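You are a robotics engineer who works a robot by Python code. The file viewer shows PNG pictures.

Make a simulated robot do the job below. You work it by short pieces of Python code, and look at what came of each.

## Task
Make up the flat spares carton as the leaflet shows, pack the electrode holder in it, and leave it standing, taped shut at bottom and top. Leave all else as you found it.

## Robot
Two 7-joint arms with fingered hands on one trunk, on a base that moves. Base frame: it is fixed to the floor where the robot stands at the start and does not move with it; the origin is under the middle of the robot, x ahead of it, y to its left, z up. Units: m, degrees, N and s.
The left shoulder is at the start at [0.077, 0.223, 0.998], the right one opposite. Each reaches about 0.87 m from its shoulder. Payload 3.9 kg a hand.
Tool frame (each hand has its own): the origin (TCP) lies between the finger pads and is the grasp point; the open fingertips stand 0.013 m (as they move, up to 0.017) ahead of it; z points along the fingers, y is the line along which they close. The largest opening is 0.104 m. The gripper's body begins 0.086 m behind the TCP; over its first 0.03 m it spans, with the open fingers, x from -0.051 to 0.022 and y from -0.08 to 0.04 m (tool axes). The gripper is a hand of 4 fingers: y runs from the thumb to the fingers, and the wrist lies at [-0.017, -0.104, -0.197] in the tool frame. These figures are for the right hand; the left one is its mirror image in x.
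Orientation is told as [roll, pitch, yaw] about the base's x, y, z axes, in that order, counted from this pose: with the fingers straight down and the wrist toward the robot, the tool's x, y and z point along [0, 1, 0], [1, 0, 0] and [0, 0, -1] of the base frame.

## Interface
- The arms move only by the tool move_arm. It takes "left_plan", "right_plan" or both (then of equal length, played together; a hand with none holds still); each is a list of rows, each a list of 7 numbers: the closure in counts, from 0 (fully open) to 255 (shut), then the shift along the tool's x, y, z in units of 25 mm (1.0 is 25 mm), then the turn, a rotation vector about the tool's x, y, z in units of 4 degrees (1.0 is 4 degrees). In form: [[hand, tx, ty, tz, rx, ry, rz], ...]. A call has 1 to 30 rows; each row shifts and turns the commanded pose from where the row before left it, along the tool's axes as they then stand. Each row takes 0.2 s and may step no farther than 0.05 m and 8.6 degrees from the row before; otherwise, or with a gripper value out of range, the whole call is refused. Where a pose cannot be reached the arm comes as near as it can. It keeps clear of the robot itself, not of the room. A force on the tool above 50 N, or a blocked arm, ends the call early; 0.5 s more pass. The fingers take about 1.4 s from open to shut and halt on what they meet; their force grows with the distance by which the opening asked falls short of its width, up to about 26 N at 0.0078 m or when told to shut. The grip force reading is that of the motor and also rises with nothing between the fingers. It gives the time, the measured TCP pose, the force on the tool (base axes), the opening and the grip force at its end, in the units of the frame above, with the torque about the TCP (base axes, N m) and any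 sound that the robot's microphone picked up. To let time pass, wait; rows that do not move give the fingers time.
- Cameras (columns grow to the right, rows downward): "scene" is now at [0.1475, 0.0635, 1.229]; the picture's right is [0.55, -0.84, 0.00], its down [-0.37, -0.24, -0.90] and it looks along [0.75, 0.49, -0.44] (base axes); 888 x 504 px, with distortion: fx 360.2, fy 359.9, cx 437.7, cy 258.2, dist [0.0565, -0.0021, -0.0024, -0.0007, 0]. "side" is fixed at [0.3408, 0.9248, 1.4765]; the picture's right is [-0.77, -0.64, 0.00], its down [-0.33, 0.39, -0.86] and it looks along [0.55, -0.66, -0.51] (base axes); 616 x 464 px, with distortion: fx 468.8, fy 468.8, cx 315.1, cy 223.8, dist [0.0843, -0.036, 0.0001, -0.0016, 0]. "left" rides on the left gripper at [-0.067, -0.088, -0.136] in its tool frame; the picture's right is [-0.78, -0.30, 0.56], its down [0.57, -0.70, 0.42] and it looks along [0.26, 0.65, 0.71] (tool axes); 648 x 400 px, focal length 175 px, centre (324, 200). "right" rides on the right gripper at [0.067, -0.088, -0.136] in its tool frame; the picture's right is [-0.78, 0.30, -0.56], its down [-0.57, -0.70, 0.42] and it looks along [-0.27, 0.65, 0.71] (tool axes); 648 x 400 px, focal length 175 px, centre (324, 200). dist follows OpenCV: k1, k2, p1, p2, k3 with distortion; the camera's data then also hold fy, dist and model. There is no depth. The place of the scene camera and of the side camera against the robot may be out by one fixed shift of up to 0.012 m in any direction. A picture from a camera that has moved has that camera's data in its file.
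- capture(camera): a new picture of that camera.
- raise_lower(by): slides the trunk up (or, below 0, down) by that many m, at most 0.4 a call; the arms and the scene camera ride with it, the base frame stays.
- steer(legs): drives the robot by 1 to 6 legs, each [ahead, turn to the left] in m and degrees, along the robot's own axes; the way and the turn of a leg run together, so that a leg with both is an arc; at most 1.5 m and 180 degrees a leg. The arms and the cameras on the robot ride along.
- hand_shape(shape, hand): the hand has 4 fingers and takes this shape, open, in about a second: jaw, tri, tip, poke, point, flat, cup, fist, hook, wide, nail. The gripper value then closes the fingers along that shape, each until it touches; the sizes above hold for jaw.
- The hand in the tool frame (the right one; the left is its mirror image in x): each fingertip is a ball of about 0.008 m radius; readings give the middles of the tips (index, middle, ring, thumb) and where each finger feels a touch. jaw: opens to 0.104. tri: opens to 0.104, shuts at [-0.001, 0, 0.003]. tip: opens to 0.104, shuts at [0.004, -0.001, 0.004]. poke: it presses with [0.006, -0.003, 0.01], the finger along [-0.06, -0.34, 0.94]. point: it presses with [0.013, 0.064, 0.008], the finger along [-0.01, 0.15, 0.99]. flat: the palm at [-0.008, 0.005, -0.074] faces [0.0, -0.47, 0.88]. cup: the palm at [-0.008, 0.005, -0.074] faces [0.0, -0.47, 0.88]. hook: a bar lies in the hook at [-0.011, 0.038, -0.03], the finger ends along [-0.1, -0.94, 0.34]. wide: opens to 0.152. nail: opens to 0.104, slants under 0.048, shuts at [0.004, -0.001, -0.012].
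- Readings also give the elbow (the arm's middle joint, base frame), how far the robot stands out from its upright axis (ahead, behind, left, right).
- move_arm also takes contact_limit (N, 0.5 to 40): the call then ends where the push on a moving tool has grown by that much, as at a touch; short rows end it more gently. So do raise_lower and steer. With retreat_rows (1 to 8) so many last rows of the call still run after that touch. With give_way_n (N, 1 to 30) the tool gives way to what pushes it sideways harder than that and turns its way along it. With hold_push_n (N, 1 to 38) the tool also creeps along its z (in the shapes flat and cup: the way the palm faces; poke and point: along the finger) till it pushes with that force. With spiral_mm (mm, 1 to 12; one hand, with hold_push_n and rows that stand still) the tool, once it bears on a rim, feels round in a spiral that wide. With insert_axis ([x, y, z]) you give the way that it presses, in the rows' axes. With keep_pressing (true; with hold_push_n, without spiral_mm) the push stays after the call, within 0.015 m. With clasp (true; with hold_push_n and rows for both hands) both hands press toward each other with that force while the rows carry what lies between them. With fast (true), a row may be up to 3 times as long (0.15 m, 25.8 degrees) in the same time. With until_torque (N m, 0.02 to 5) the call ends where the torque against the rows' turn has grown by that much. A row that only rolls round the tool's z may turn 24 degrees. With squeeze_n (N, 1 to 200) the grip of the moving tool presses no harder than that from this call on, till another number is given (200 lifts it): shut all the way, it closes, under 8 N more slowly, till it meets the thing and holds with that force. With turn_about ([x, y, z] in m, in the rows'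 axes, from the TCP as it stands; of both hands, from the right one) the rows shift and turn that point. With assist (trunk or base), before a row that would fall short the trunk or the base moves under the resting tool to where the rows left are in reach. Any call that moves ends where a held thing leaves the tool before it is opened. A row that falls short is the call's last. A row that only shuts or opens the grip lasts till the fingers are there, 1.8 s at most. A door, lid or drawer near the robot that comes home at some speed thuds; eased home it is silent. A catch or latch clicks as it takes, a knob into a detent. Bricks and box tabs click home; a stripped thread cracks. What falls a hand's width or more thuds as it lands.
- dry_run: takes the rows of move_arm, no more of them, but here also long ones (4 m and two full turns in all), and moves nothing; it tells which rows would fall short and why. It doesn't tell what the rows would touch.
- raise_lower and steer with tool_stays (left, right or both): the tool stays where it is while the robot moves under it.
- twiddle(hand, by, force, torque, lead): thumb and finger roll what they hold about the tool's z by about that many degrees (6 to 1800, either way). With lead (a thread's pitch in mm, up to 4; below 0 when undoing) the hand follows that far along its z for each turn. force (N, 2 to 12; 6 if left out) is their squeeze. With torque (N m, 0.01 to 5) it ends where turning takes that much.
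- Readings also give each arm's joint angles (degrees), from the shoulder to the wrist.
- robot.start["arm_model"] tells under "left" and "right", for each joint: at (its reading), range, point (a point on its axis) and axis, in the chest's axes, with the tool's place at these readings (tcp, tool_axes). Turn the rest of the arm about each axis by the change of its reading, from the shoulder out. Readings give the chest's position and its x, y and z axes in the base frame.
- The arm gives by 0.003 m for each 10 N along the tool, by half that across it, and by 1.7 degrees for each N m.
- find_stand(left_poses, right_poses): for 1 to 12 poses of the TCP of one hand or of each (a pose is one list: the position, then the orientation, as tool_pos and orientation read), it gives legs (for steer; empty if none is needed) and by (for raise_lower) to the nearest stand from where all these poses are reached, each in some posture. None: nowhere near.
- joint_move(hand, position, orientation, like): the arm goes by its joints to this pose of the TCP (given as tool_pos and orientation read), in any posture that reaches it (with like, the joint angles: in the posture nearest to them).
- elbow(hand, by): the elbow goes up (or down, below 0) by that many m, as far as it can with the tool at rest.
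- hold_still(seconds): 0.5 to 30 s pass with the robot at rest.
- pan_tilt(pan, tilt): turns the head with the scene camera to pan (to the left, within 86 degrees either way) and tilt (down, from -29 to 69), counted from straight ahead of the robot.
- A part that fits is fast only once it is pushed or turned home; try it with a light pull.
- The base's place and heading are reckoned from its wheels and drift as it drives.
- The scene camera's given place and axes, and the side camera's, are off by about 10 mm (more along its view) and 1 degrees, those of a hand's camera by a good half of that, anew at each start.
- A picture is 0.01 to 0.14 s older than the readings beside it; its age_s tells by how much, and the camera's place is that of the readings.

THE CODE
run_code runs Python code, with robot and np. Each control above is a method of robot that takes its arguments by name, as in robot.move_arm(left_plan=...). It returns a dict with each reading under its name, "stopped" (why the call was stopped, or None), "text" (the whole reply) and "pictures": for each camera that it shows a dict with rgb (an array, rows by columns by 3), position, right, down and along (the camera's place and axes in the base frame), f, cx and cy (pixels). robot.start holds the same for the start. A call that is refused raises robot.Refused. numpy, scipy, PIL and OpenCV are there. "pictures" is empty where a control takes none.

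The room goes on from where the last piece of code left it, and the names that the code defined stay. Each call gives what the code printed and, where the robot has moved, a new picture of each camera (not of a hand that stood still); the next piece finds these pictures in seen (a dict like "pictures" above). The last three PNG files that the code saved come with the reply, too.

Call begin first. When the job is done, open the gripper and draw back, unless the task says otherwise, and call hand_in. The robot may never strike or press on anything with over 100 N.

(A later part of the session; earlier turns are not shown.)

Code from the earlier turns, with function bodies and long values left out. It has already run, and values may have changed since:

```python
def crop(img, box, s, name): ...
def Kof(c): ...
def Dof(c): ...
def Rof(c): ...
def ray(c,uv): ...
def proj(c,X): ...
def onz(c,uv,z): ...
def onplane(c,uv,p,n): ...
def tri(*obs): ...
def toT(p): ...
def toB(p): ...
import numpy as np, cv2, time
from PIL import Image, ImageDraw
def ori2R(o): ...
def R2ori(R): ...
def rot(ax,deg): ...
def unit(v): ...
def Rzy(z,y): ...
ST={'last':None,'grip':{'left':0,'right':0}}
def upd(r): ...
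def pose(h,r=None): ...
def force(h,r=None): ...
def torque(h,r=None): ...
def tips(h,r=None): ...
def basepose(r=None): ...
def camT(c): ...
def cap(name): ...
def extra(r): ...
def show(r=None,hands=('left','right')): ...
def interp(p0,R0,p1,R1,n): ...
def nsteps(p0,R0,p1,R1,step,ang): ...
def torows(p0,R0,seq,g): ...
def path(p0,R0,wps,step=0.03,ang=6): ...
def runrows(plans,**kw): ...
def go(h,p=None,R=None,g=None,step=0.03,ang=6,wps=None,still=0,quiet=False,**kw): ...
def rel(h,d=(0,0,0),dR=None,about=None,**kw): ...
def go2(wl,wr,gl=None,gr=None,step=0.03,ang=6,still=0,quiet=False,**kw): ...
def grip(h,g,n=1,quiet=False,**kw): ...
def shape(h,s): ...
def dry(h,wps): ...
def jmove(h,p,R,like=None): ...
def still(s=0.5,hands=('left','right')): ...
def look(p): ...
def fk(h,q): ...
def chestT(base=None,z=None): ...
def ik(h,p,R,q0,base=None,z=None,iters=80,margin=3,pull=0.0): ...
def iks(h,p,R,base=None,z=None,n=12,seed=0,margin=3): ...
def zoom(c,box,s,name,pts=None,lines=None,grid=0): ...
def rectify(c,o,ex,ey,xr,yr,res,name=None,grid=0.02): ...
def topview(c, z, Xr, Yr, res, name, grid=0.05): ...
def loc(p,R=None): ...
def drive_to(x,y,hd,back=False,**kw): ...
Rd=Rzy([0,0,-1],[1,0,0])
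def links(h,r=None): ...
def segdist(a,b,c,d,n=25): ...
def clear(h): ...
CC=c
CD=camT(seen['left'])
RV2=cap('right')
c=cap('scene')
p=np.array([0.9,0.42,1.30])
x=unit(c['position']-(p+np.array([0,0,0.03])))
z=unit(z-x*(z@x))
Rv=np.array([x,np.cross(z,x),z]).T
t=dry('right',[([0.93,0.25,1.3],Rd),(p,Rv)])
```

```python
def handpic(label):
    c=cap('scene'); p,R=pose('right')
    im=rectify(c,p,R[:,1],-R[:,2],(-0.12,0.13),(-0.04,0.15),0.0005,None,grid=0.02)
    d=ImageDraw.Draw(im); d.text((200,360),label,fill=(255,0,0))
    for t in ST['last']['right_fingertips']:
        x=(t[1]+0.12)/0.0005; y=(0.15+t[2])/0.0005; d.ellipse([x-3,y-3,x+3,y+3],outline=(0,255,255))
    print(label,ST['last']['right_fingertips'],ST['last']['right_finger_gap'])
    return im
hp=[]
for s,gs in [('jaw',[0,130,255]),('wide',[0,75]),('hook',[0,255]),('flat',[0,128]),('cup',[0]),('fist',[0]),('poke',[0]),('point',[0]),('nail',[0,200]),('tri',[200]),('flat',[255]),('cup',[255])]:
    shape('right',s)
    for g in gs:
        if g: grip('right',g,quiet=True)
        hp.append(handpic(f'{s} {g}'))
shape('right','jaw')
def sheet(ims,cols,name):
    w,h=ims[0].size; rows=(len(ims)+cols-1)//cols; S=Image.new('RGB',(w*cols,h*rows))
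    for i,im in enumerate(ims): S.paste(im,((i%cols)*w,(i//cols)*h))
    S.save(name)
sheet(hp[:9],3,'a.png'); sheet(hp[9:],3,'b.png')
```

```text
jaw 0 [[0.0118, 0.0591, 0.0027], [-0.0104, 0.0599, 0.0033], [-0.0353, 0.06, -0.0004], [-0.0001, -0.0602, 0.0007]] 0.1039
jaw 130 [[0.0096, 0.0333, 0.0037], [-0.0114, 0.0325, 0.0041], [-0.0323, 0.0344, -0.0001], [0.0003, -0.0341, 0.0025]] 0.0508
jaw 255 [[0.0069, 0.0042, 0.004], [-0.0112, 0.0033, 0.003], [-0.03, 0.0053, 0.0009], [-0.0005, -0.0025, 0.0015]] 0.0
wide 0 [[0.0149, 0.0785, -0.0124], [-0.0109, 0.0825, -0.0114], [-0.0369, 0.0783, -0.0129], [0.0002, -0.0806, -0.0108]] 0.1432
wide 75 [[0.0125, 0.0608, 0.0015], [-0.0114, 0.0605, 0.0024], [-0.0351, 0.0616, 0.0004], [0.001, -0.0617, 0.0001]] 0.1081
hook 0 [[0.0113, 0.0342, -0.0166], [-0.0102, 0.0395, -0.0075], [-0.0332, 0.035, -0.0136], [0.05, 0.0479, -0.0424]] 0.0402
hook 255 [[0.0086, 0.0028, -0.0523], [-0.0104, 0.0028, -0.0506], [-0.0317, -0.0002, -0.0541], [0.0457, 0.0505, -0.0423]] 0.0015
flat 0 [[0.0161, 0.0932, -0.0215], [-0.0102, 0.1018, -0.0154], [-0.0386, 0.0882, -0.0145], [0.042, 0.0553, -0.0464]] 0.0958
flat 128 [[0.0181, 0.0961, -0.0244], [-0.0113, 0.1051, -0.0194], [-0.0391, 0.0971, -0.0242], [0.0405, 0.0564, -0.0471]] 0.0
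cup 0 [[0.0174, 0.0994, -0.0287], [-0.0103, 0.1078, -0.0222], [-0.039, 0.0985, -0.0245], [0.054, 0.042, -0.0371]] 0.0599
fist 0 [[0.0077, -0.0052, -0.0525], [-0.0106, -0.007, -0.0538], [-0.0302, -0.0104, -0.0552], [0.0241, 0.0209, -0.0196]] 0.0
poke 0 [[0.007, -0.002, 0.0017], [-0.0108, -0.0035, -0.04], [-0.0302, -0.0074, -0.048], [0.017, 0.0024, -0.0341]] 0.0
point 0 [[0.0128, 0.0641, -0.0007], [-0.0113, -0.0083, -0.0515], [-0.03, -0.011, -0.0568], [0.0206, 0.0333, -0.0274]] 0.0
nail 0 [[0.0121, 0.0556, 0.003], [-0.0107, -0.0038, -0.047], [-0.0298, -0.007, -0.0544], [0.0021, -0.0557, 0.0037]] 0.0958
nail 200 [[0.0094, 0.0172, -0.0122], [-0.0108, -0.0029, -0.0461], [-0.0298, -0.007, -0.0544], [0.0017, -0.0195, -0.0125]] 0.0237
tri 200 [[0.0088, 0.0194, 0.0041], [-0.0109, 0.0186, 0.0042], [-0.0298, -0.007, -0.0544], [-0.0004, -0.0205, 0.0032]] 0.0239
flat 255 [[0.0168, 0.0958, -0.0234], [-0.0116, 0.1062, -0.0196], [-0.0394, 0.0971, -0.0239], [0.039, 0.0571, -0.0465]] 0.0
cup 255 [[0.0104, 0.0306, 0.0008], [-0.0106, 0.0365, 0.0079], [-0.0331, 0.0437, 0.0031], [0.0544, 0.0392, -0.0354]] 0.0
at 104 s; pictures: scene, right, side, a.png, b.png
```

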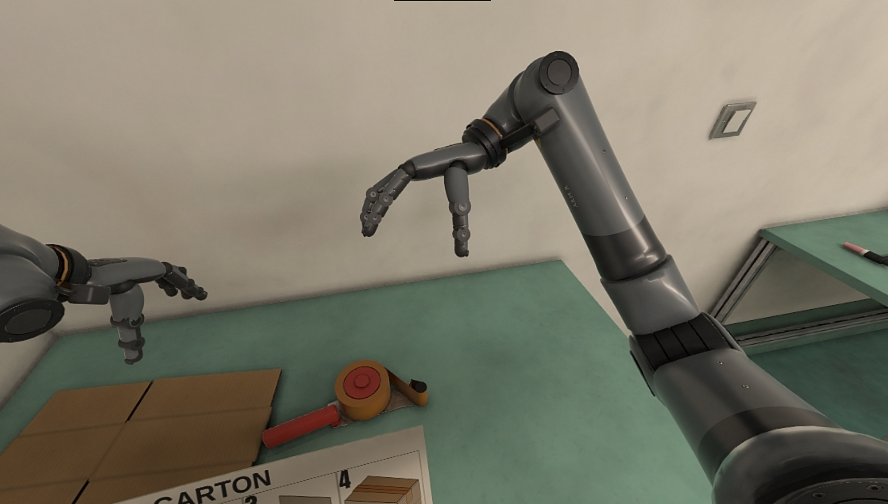

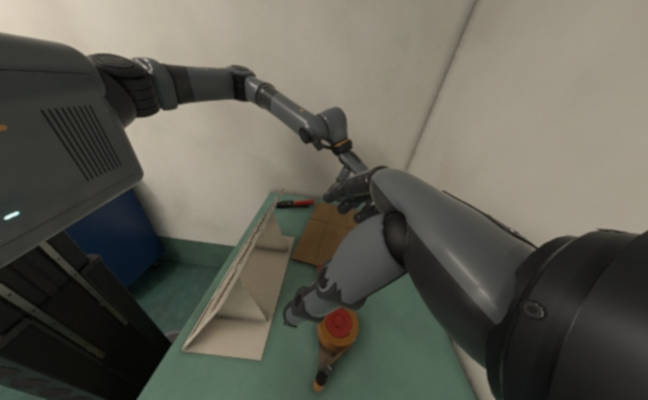

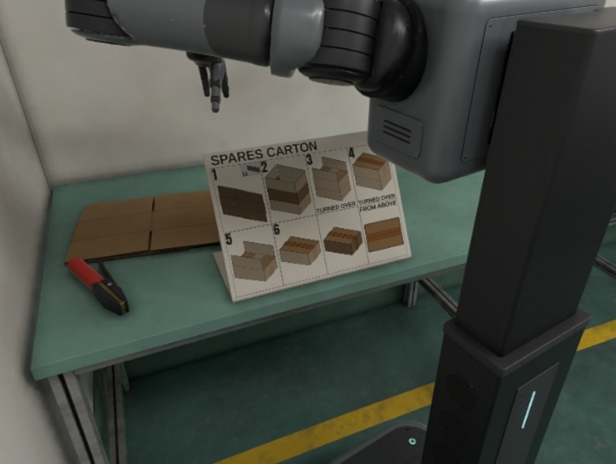

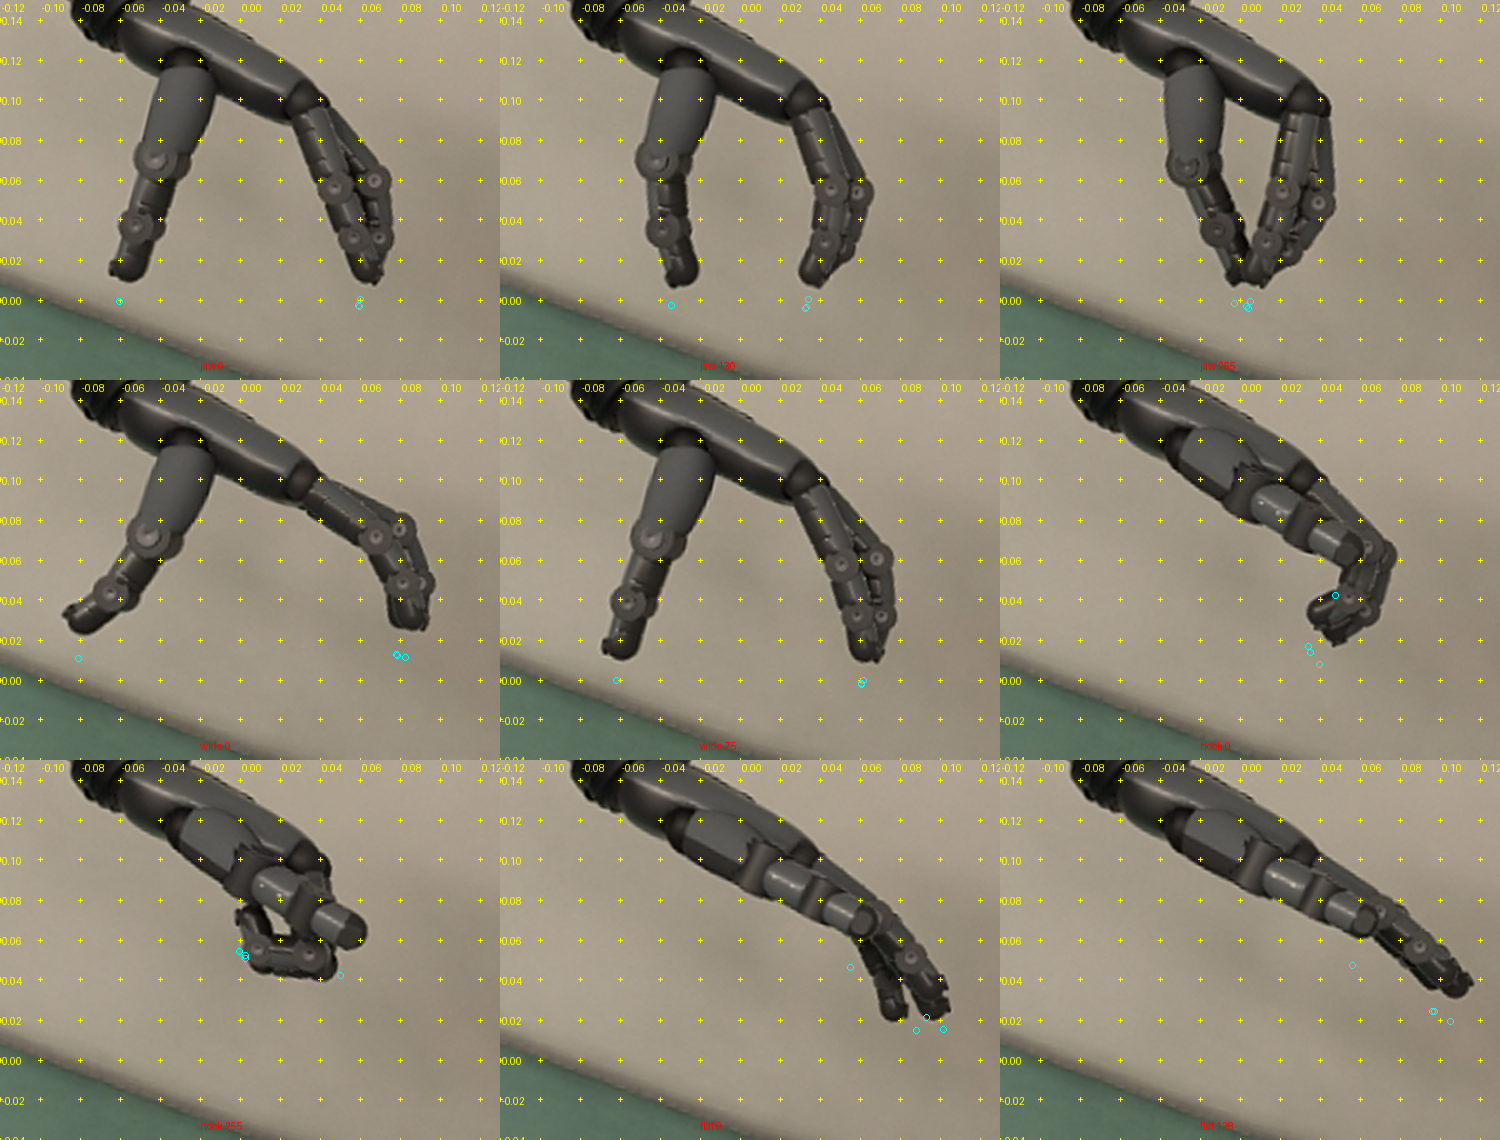

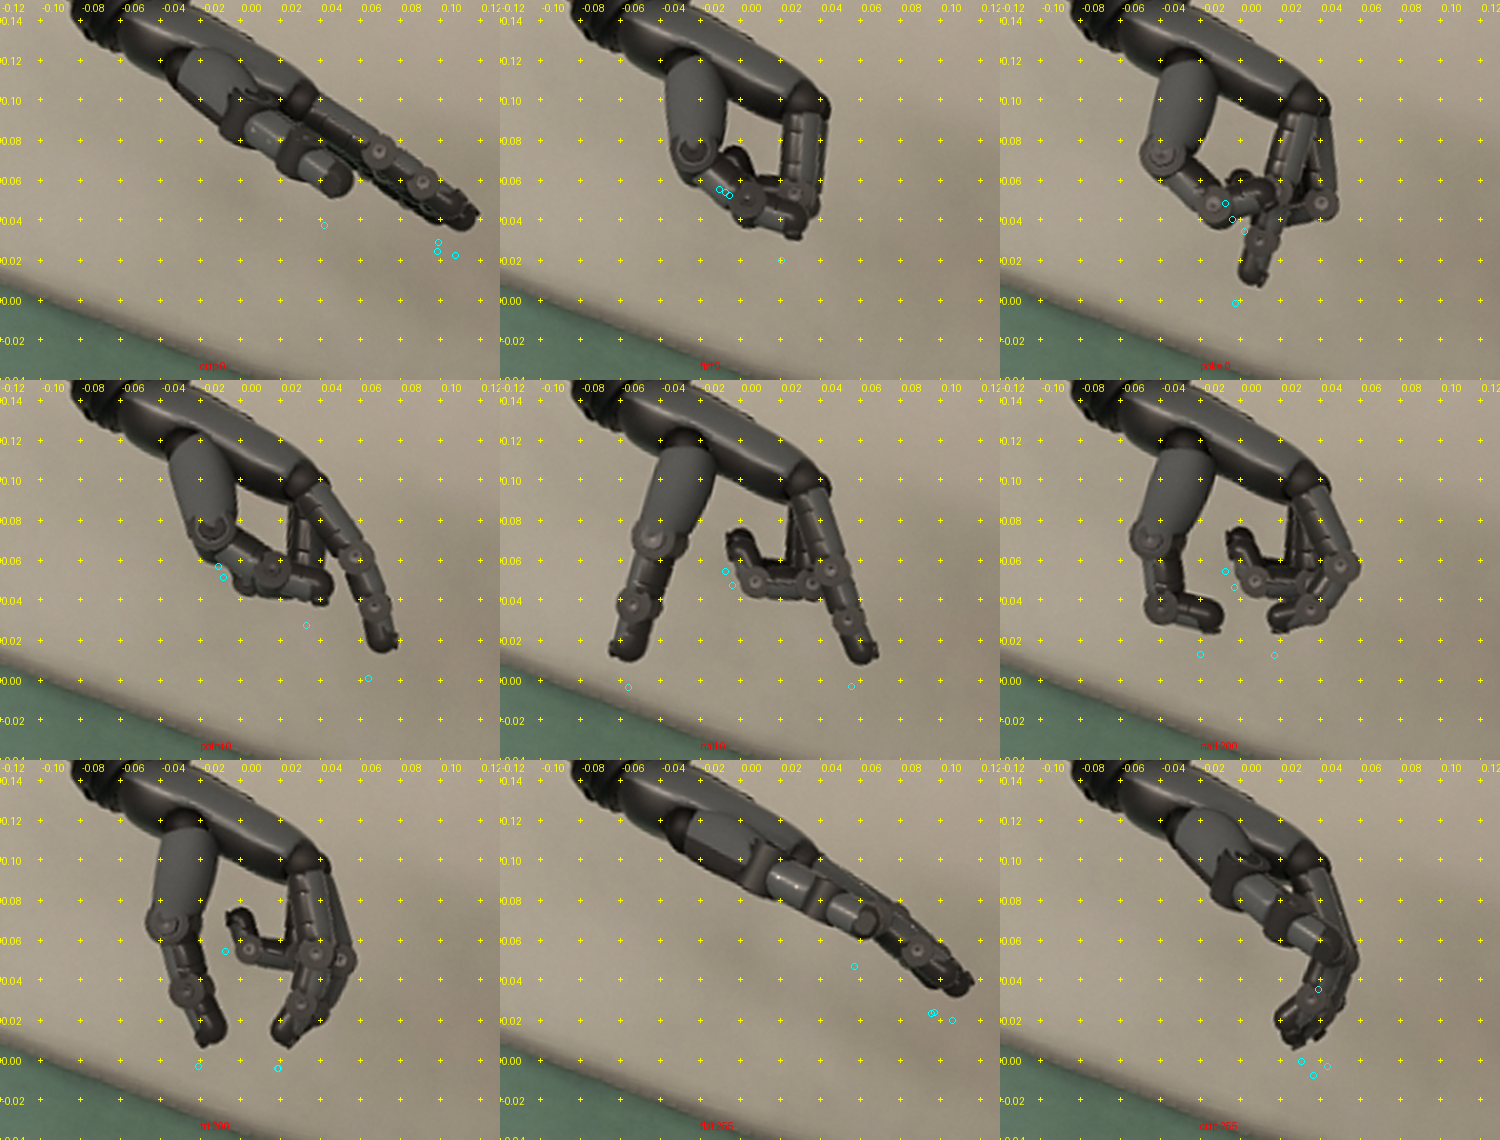

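```python
def Ryaw(deg): return rot('z',deg)@Rd
shape('right','wide')
Rg=Ryaw(45)
hub=np.array([0.990,0.530,0.906])
pg=hub+Rg[:,0]*0.007; pg[2]=0.893
w=[(np.array([0.99,0.45,1.2]),Rg),(pg+[0,0,0.07],Rg)]
t=dry('right',w+[(pg,Rg)]); print(t)
go('left',[0.98,0.9,1.15],Rd); clear('left')
if 'every row' in t:
    go('right',*w[0]); clear('right')
    go('right',pg+[0,0,0.14],Rg); clear('right')
    go('right',*w[1]); clear('right')
look(hub)
c=cap('right'); topview(c,0.906,(0.85,1.13),(0.35,0.81),0.0004,'a.png',grid=0.02);
```

```text
every row is in reach
right fingertips at the last pose, as now bent (base frame): [[1.193, 0.049, 0.906], [1.202, 0.025, 0.905], [1.209, 0.0, 0.908], [1.039, -0.014, 0.906]]
L p[0.9816 0.9012 1.1483] z[ 0. -0. -1.] y[ 1.   -0.01  0.  ] F[ 0.1 -0.8 -0.1] T[-0.01 -0.02  0.03] gap 0.1037 gf 0.0 q[ 73  79 -80 102  72 -44  38]
  t 108.3 stopped: None ["left joints allow a turn about the tool's z of: [90.0, -150.0]"]
clear leaflet: upper 0.368 fore 0.248 cam 0.210 elbow [0.5377 0.9952 1.4025] wrist [0.8776 0.9198 1.3465]
R p[0.9897 0.4491 1.1997] z[ 0.  0. -1.] y[0.71 0.71 0.  ] F[ 0.4  0.1 -0.1] T[ 0.    0.   -0.01] gap 0.1519 gf 0.1 q[ 38  48 -22 116  59 -84  16]
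  t 110.6 stopped: None ["right joints allow a turn about the tool's z of: [150.0, -180.0]"]
clear leaflet: upper 0.301 fore 0.265 cam 0.245 elbow [0.7131 0.1409 1.2276] wrist [0.9264 0.3645 1.3962]
R p[0.985  0.5368 1.0314] z[-0.  0. -1.] y[ 0.71  0.71 -0.  ] F[-0.2  0.7 -1.2] T[0.02 0.   0.01] gap 0.1519 gf 0.1 q[ 33  35 -41 104  38 -67  19]
  t 112.6 stopped: None ["right joints allow a turn about the tool's z of: [110.0, -120.0]"]
clear leaflet: upper 0.247 fore 0.136 cam 0.128 elbow [0.695  0.193  1.1655] wrist [0.9223 0.4525 1.2288]
R p[0.9853 0.5321 0.9645] z[-0. -0. -1.] y[ 0.71  0.71 -0.  ] F[ 1.1 -0.1  0.5] T[ 0.01 -0.03 -0.03] gap 0.1519 gf 0.1 q[ 29  33 -44  97  34 -58  17]
  t 113.5 stopped: None ["right joints allow a turn about the tool's z of: [150.0, -100.0]"]
clear leaflet: upper 0.246 fore 0.112 cam 0.123 elbow [0.6784 0.1968 1.1486] wrist [0.9219 0.4485 1.1616]
at 115 s; pictures: scene, right, left, side, a.png
```

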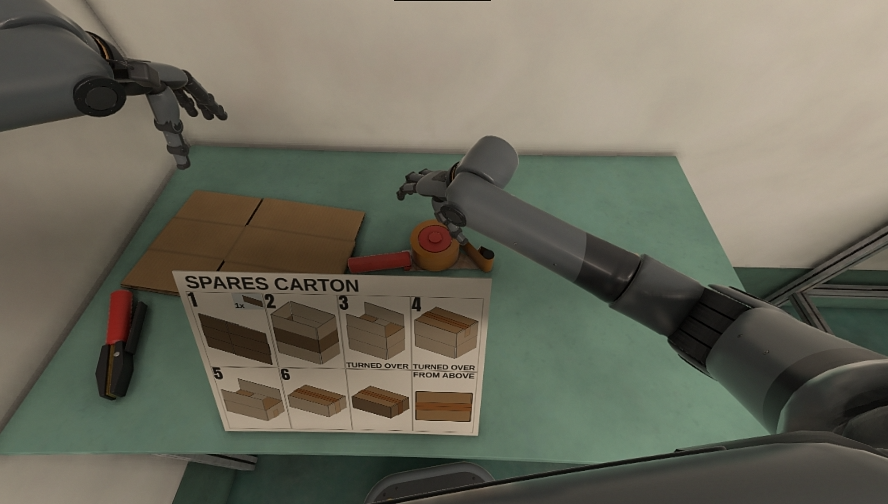

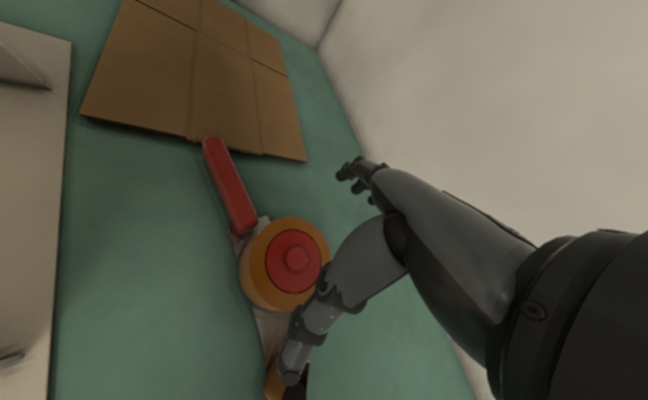

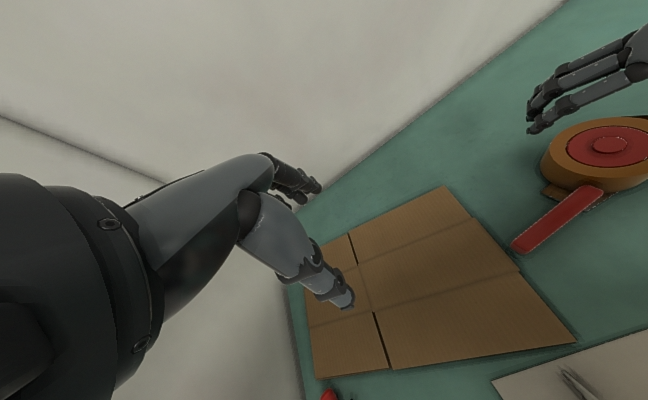

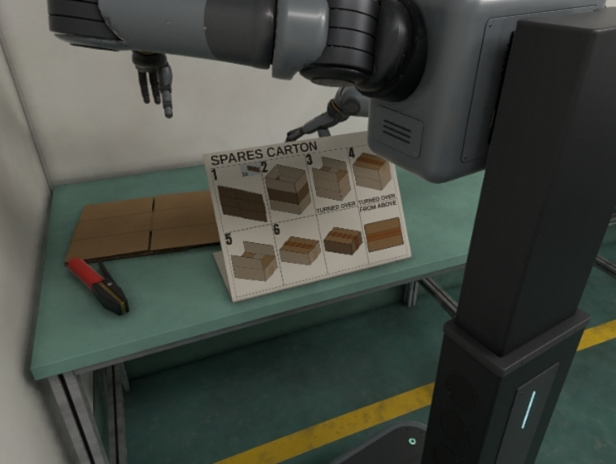

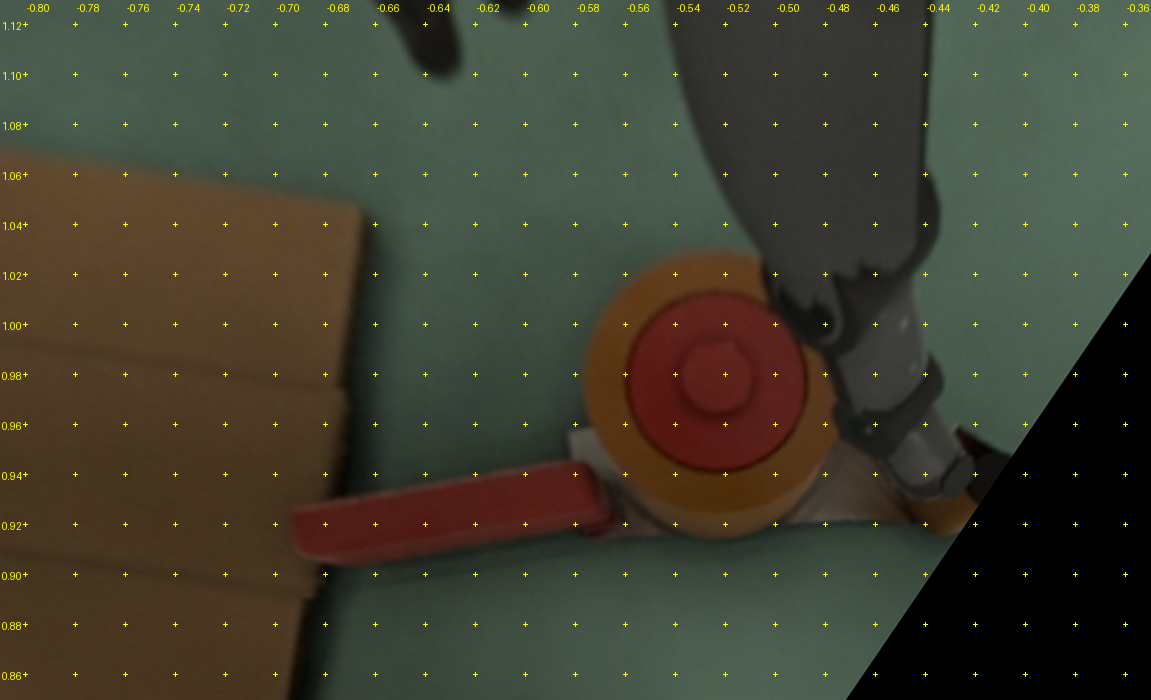

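```python
RV3=c
hub=np.array([0.986,0.527,0.906]); pg=hub+Rg[:,0]*0.007; pg[2]=0.888
grip('right',20,quiet=True)
r=go('right',pg,Rg,step=0.008,contact_limit=4); clear('right')
r=grip('right',255,squeeze_n=15)
print(r['right_fingertips'], tips('right'))
```

```text
R p[0.9808 0.5333 0.8862] z[ 0.  0. -1.] y[0.71 0.71 0.  ] F[-0.1  0.6  0.2] T[-0.01 -0.02 -0.02] gap 0.1398 gf 0.0 q[ 26  29 -47  87  30 -48  15]
  t 119.0 stopped: None ["right joints allow a turn about the tool's z of: [110.0, -80.0]"]
clear leaflet: upper 0.236 fore 0.100 cam 0.155 elbow [0.6631 0.2124 1.1306] wrist [0.9172 0.4487 1.0839]
R p[0.9813 0.5327 0.888 ] z[-0.   -0.01 -1.  ] y[ 0.71  0.71 -0.01] F[0.8 0.8 2.5] T[-0.14  0.21  0.05] gap 0.0913 gf 15.0 q[ 26  29 -47  87  30 -49  15]
  t 121.5 stopped: None ['left_mean force: [-0.1, 0.07, 0.05]', 'right_mean force: [0.86, 0.48, 0.87]', 'right_touch: [[0.0109, 0.048, -0.0159], [-0.0106, 0.0536, 0.0039], [-0.031, 0.0469, -0.0002], [0.0015, -0.0521, -0.0159]]', "right joints allow a turn about the tool's z of: [110.0, -80.0]"]
[[0.0114, 0.0564, 0.0034], [-0.0109, 0.0568, 0.0041], [-0.0334, 0.0516, -0.0006], [0.0006, -0.0622, 0.0001]] [[1.013  0.5807 0.8843]
 [1.0291 0.5652 0.8836]
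 [1.0413 0.5457 0.8884]
 [0.9369 0.4891 0.8882]]
at 121 s; pictures: scene, right, side
```

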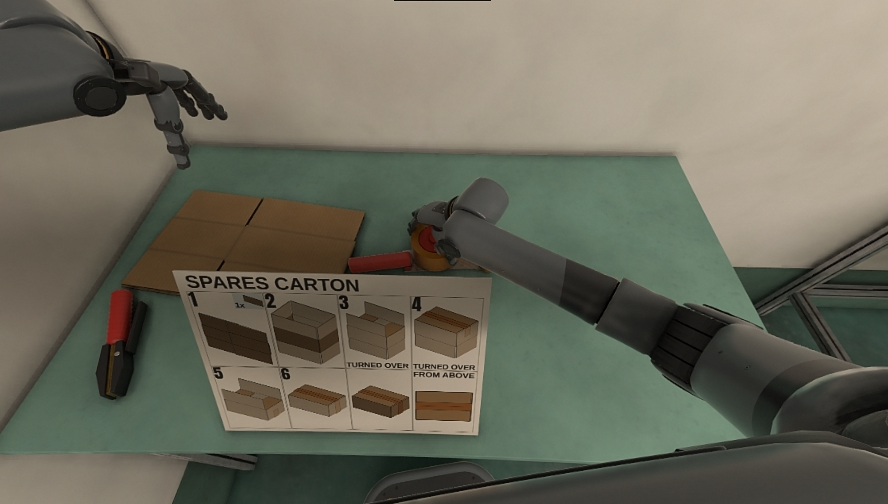

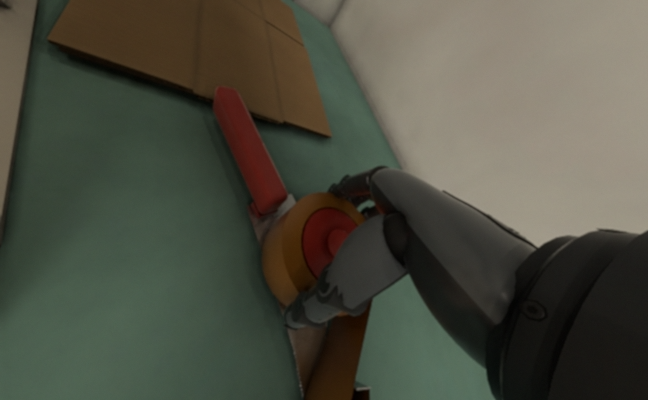

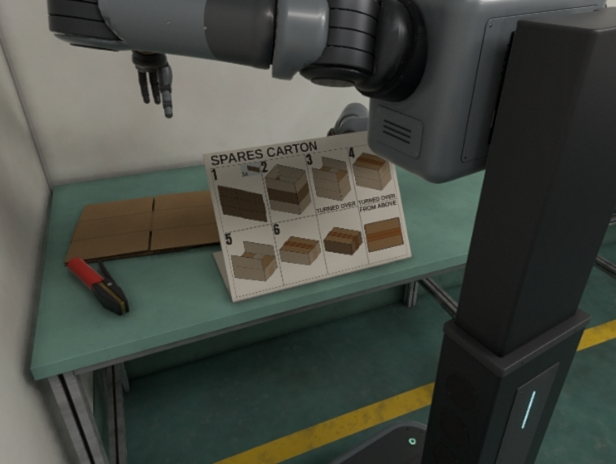

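```python
r=grip('right',255,n=2,squeeze_n=200); print(r['right_fingertips'])
c0=cap('right')
r=rel('right',[0,0,0.02],step=0.005)
r=still(1.0,'right'); print(r['right_fingertips'])
c1=cap('right')
sheet([Image.fromarray(c0['rgb']),Image.fromarray(c1['rgb'])],2,'a.png')
```

```text
R p[0.981  0.5327 0.8885] z[-0.   -0.01 -1.  ] y[ 0.7   0.71 -0.01] F[0.7 0.7 4.2] T[-0.26  0.2   0.05] gap 0.0915 gf 25.4 q[ 26  29 -47  87  30 -49  15]
  t 122.1 stopped: None ['left_mean force: [-0.32, 0.07, -0.16]', 'right_mean force: [0.53, 0.61, 3.59]', 'right_touch: [[0.0111, 0.0489, -0.0161], [-0.0112, 0.0533, 0.0037], [-0.0312, 0.0466, -0.0003], [0.0006, -0.052, -0.015]]', "right joints allow a turn about the tool's z of: [110.0, -80.0]"]
[[0.012, 0.0574, 0.0025], [-0.0109, 0.0568, 0.0041], [-0.0334, 0.0516, -0.0006], [-0.0008, -0.0616, 0.0005]]
R p[0.9804 0.533  0.9074] z[ 0. -0. -1.] y[ 0.71  0.71 -0.  ] F[-0.8 -0.1 -4.2] T[ 0.01 -0.05 -0.01] gap 0.0918 gf 26.1 q[ 27  30 -47  90  30 -51  16]
  t 124.1 stopped: None ['right_touch: [[0.0109, 0.0487, -0.0161], [-0.0106, 0.0529, 0.0043], [-0.0311, 0.0474, 0.0011], [0.0001, -0.0529, -0.0136]]', "right joints allow a turn about the tool's z of: [120.0, -90.0]"]
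R p[0.9808 0.5343 0.9068] z[ 0. -0. -1.] y[ 0.71  0.71 -0.  ] F[ 0.5  0.5 -4.5] T[ 0.   -0.01  0.04] gap 0.0918 gf 25.5 q[ 27  30 -47  90  30 -51  17]
  t 125.1 stopped: None ['left_mean force: [-0.06, 0.25, -0.23]', 'right_mean force: [0.37, 0.07, -4.27]', 'right_touch: [[0.0113, 0.0485, -0.0158], [-0.0113, 0.0524, 0.0041], [-0.0306, 0.0471, 0.0013], [0.0002, -0.0526, -0.0146]]']
[[0.0119, 0.0564, 0.0033], [-0.0109, 0.0568, 0.0041], [-0.0347, 0.0521, 0.0008], [-0.0008, -0.0616, 0.0005]]
at 125 s; pictures: scene, right, side, a.png
```

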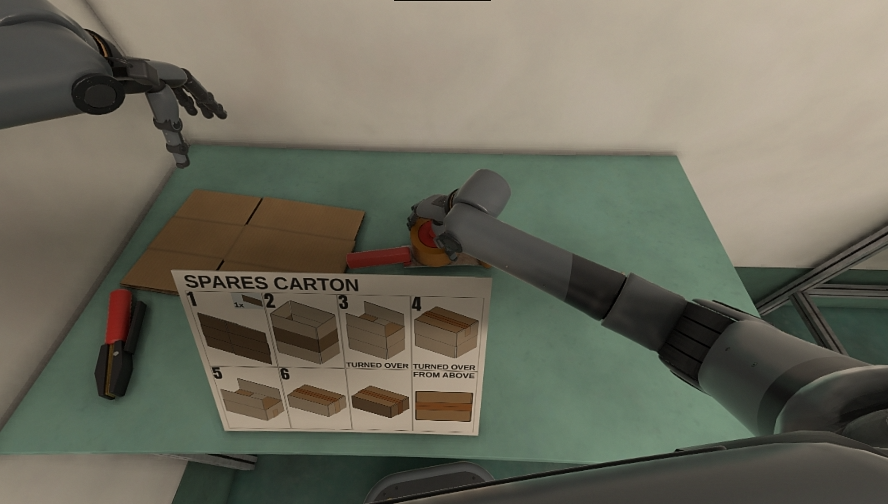

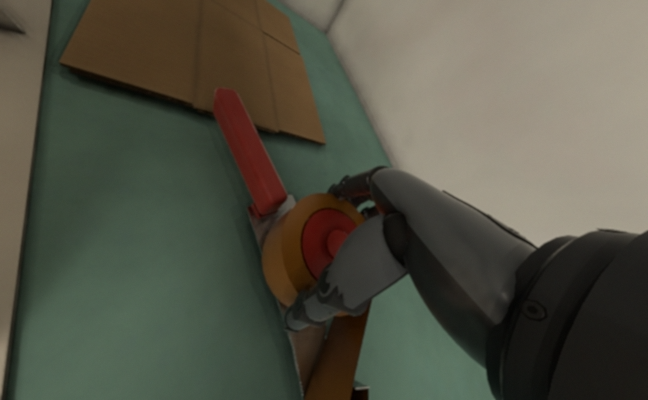

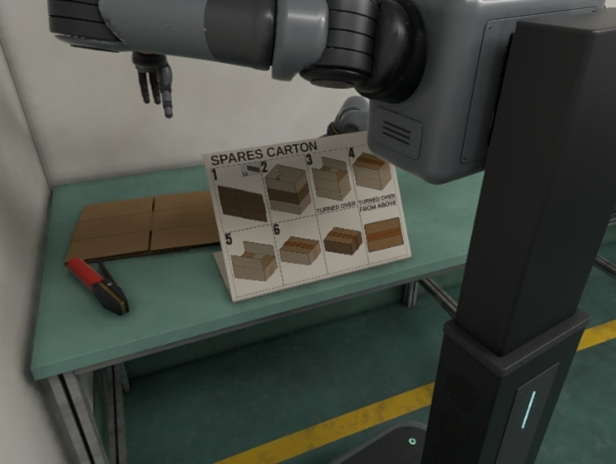

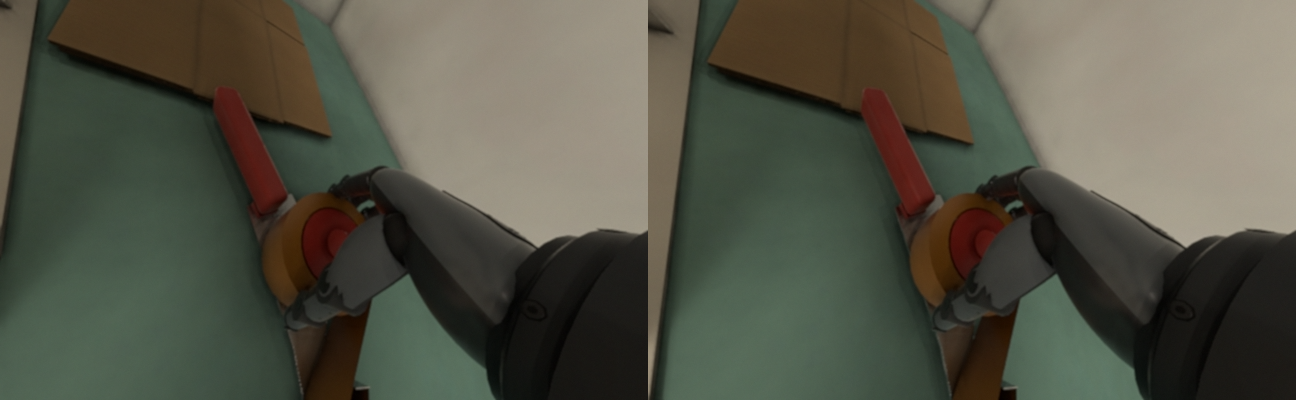

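```python
GUNGRASP0=(np.array([0.981,0.533,0.888]),Rg.copy())
r=go('right',wps=[([0.99,0.53,0.925],Rg),([0.98,0.25,0.925],Rg)],step=0.02); clear('right')
c0=cap('right')
r=go('right',[0.98,0.25,0.925],Ryaw(0),ang=6); clear('right')
look([0.95,0.25,0.9])
c1=cap('right')
sheet([Image.fromarray(c0['rgb']),Image.fromarray(c1['rgb'])],2,'a.png')
```

```text
R p[0.9804 0.2483 0.9235] z[ 0.    0.01 -1.  ] y[0.7  0.71 0.01] F[ 0.9  0.2 -4.3] T[0.   0.   0.04] gap 0.0929 gf 26.7 q[  8  65 -28 100  72 -40 -16]
  t 129.1 stopped: None ['right_touch: [[0.0107, 0.0478, -0.0152], [-0.0111, 0.0514, 0.0042], [-0.0305, 0.0468, 0.0016], [0.0008, -0.053, -0.0138]]', "right joints allow a turn about the tool's z of: [220.0, -160.0]"]
clear leaflet: upper 0.365 fore 0.306 cam 0.238 elbow [0.5967 0.0514 1.2222] wrist [0.9152 0.1627 1.1201]
R p[0.9789 0.2515 0.9261] z[-0.01 -0.   -1.  ] y[ 1.   -0.01 -0.01] F[-0.2 -0.3 -3.4] T[-0.02  0.01  0.01] gap 0.093 gf 26.0 q[  0  47 -22 106  17 -57  46]
  t 131.2 stopped: None ['right_touch: [[0.0117, 0.0483, -0.0145], [-0.011, 0.0515, 0.0052], [-0.0317, 0.0474, 0.0015], [-0.0005, -0.0529, -0.0142]]', "right joints allow a turn about the tool's z of: [170.0, -210.0]"]
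clear leaflet: upper 0.355 fore 0.224 cam 0.187 elbow [0.5539 0.0946 1.1463] wrist [0.8717 0.2369 1.1221]
at 133 s; pictures: scene, right, side, a.png
```

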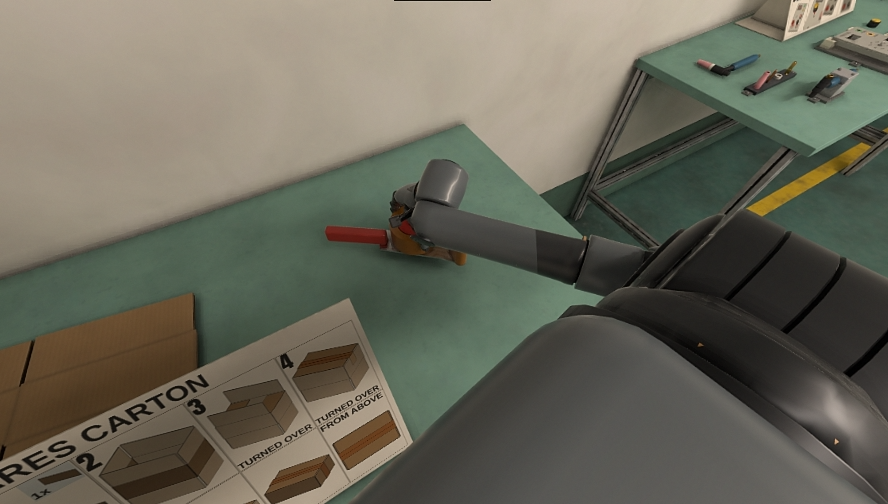

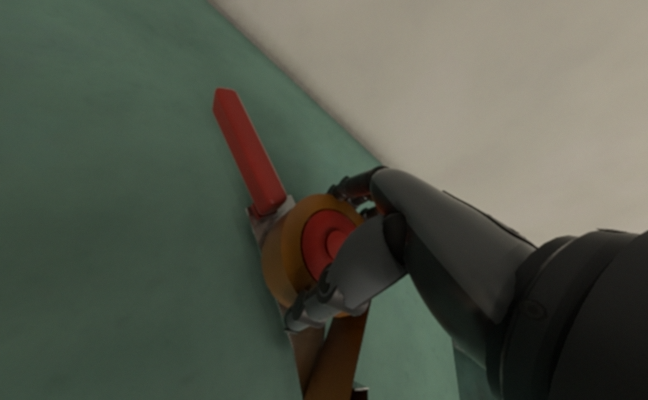

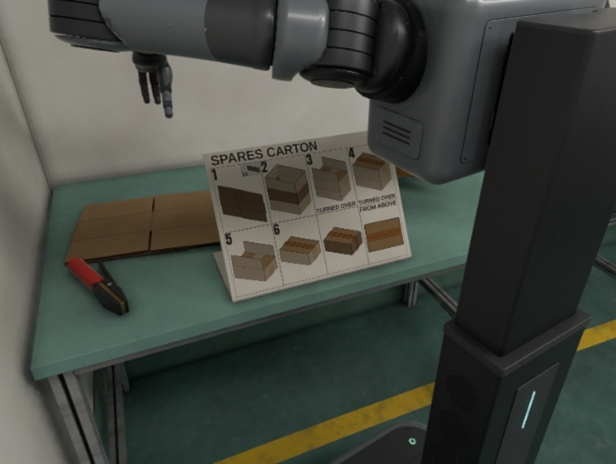

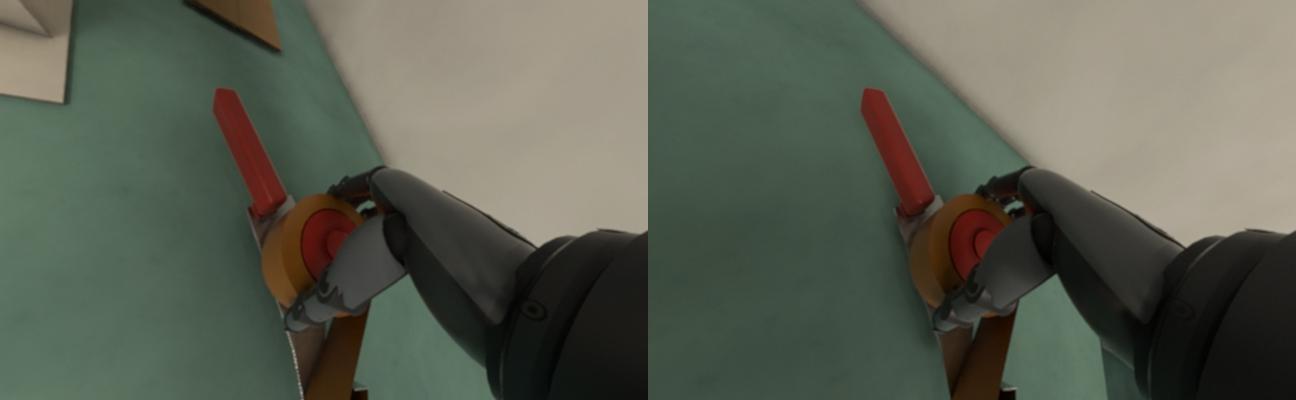

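```python
pp=np.array([0.70,0.09,0.925]); Rp=Ryaw(40)
t=dry('right',[(pp,Rp),(pp-[0,0,0.04],Rp)]); print(t)
if 'every row' in t:
    go('right',pp,Rp,step=0.02)
    r=go('right',pp-[0,0,0.05],Rp,step=0.004,contact_limit=5)
```

```text
every row is in reach
right fingertips at the last pose, as now bent (base frame): [[0.712, -0.227, 0.881], [0.717, -0.249, 0.881], [0.717, -0.273, 0.884], [0.599, -0.263, 0.884]]
R p[0.6991 0.0891 0.9233] z[ 0.01 -0.   -1.  ] y[0.76 0.64 0.  ] F[ 0.1 -0.5 -4.5] T[-0.04 -0.02  0.02] gap 0.0931 gf 26.0 q[-67  59  23 125  93 -33 -52]
  t 136.7 stopped: None ['right_touch: [[0.0107, 0.0483, -0.0139], [-0.0109, 0.0526, 0.0049], [-0.0307, 0.0478, 0.0015], [-0.0002, -0.0529, -0.0134]]', "right joints allow a turn about the tool's z of: [80.0, -190.0]"]
R p[0.6997 0.0896 0.8899] z[-0.01 -0.   -1.  ] y[ 0.77  0.64 -0.01] F[-0.2 -0.1 -2. ] T[-0.15  0.08 -0.05] gap 0.092 gf 26.2 q[-57  48  18 120  84 -41 -53]
  t 139.4 stopped: stopped in row 11 (right hand): the force on the tool changed by as much as was asked; the commanded pose now lies on the row's line, as far along as the tool got ['right_touch: [[0.0106, 0.0479, -0.0146], [-0.0106, 0.0521, 0.0052], [-0.0316, 0.0466, 0.0018], [0.0008, -0.0532, -0.0128]]', "right joints allow a turn about the tool's z of: [70.0, -190.0]", "stopped in row 11 (right hand): the force on the tool changed by as much as was asked; the commanded pose now lies on the row's line, as far along as the tool got"]
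at 139 s; pictures: scene, right, side
```

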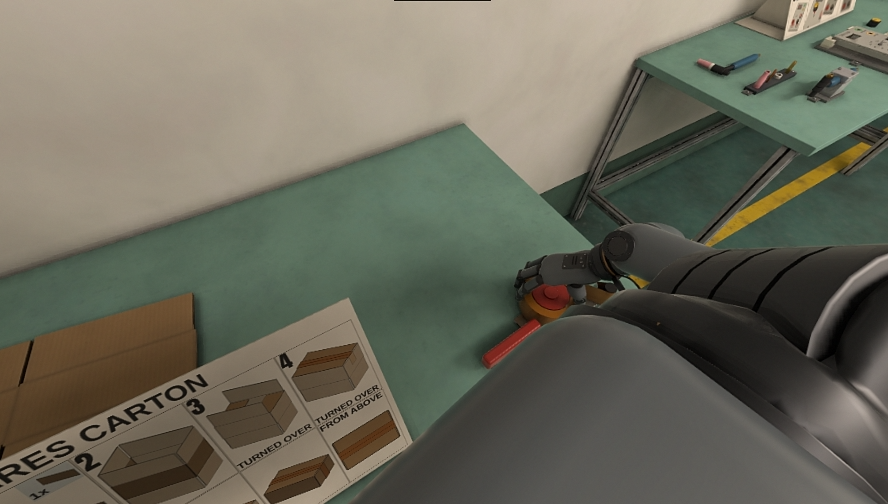

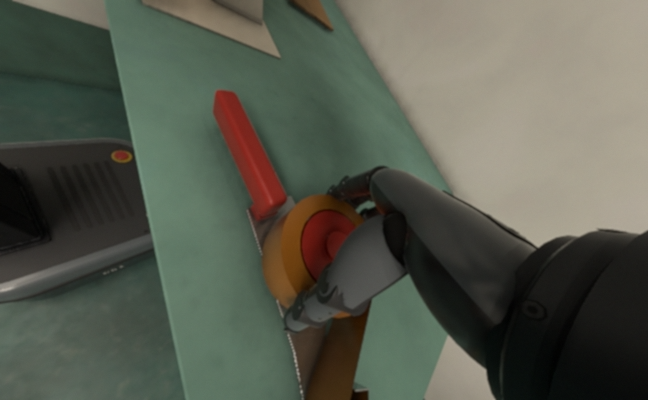

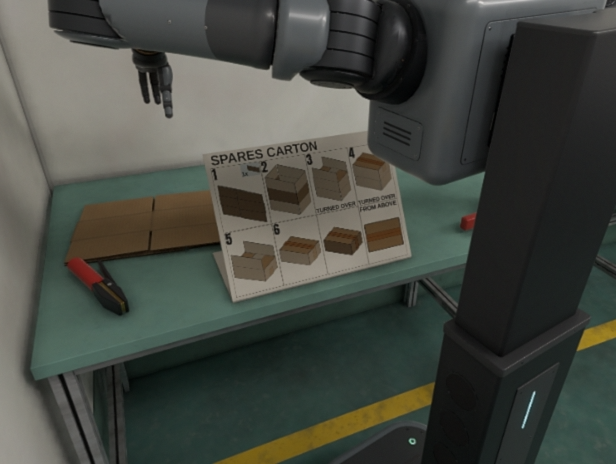

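```python
rel('right',[0,0,-0.002],quiet=True)
grip('right',10)
rel('right',[0,0,0.07])
go('right',[0.8,0.02,1.1],Ryaw(15))
shape('right','jaw')
r=upd(robot.raise_lower(by=0.07))
r=upd(robot.steer(legs=[[0.07,-8]],tool_stays='left')); show(r); print(basepose(), r['stands out']); clear('left')
look([0.95,0.8,0.86])
c=cap('left'); topview(c,0.861,(0.75,1.25),(0.5,1.25),0.0006,'a.png');
```

```text
R p[0.6998 0.0895 0.8898] z[-0.01 -0.   -1.  ] y[ 0.77  0.64 -0.01] F[-0.1 -0.3  0.4] T[ 0.01 -0.   -0.02] gap 0.1463 gf 0.0 q[-57  48  18 120  84 -41 -53]
  t 142.7 stopped: None ['left_mean force: [-0.14, 0.08, -0.07]', 'right_mean force: [0.23, 0.41, 0.06]', "right joints allow a turn about the tool's z of: [70.0, -190.0]"]
R p[0.7012 0.0888 0.9567] z[-0.  0. -1.] y[ 0.77  0.64 -0.  ] F[-0.3  0.4  0. ] T[-0.    0.01 -0.03] gap 0.1467 gf 0.0 q[-59  41  31 129  84 -54 -50]
  t 144.3 stopped: None ["right joints allow a turn about the tool's z of: [80.0, -190.0]"]
R p[0.7985 0.0204 1.1025] z[-0. -0. -1.] y[ 0.97  0.25 -0.  ] F[1.1 0.9 0. ] T[0.02 0.01 0.  ] gap 0.1467 gf 0.1 q[-45  47  48 128  76 -69 -13]
  t 146.3 stopped: None ["right joints allow a turn about the tool's z of: [100.0, -180.0]"]
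L p[0.9858 0.8961 1.2187] z[ 0.   -0.01 -1.  ] y[ 1.   -0.01  0.  ] F[ 0.9 -0.6 -0.4] T[0.02 0.01 0.03] gap 0.1037 gf 0.0 q[ 67 107 -82 125  69 -38  46]
R p[ 0.7976 -0.0276  1.172 ] z[-0. -0. -1.] y[ 0.99  0.11 -0.  ] F[ 0.2  0.7 -0.5] T[-0.03 -0.01 -0.01] gap 0.1011 gf 0.0 q[-45  47  48 128  76 -69 -13]
[0.4528 0.4999 2.8   ] [0.627, 0.239, 0.573, 0.606]
clear leaflet: upper 0.381 fore 0.317 cam 0.270 elbow [0.5482 1.0029 1.5109] wrist [0.8766 0.9175 1.4152]
at 153 s; pictures: scene, right, left, side, a.png
```

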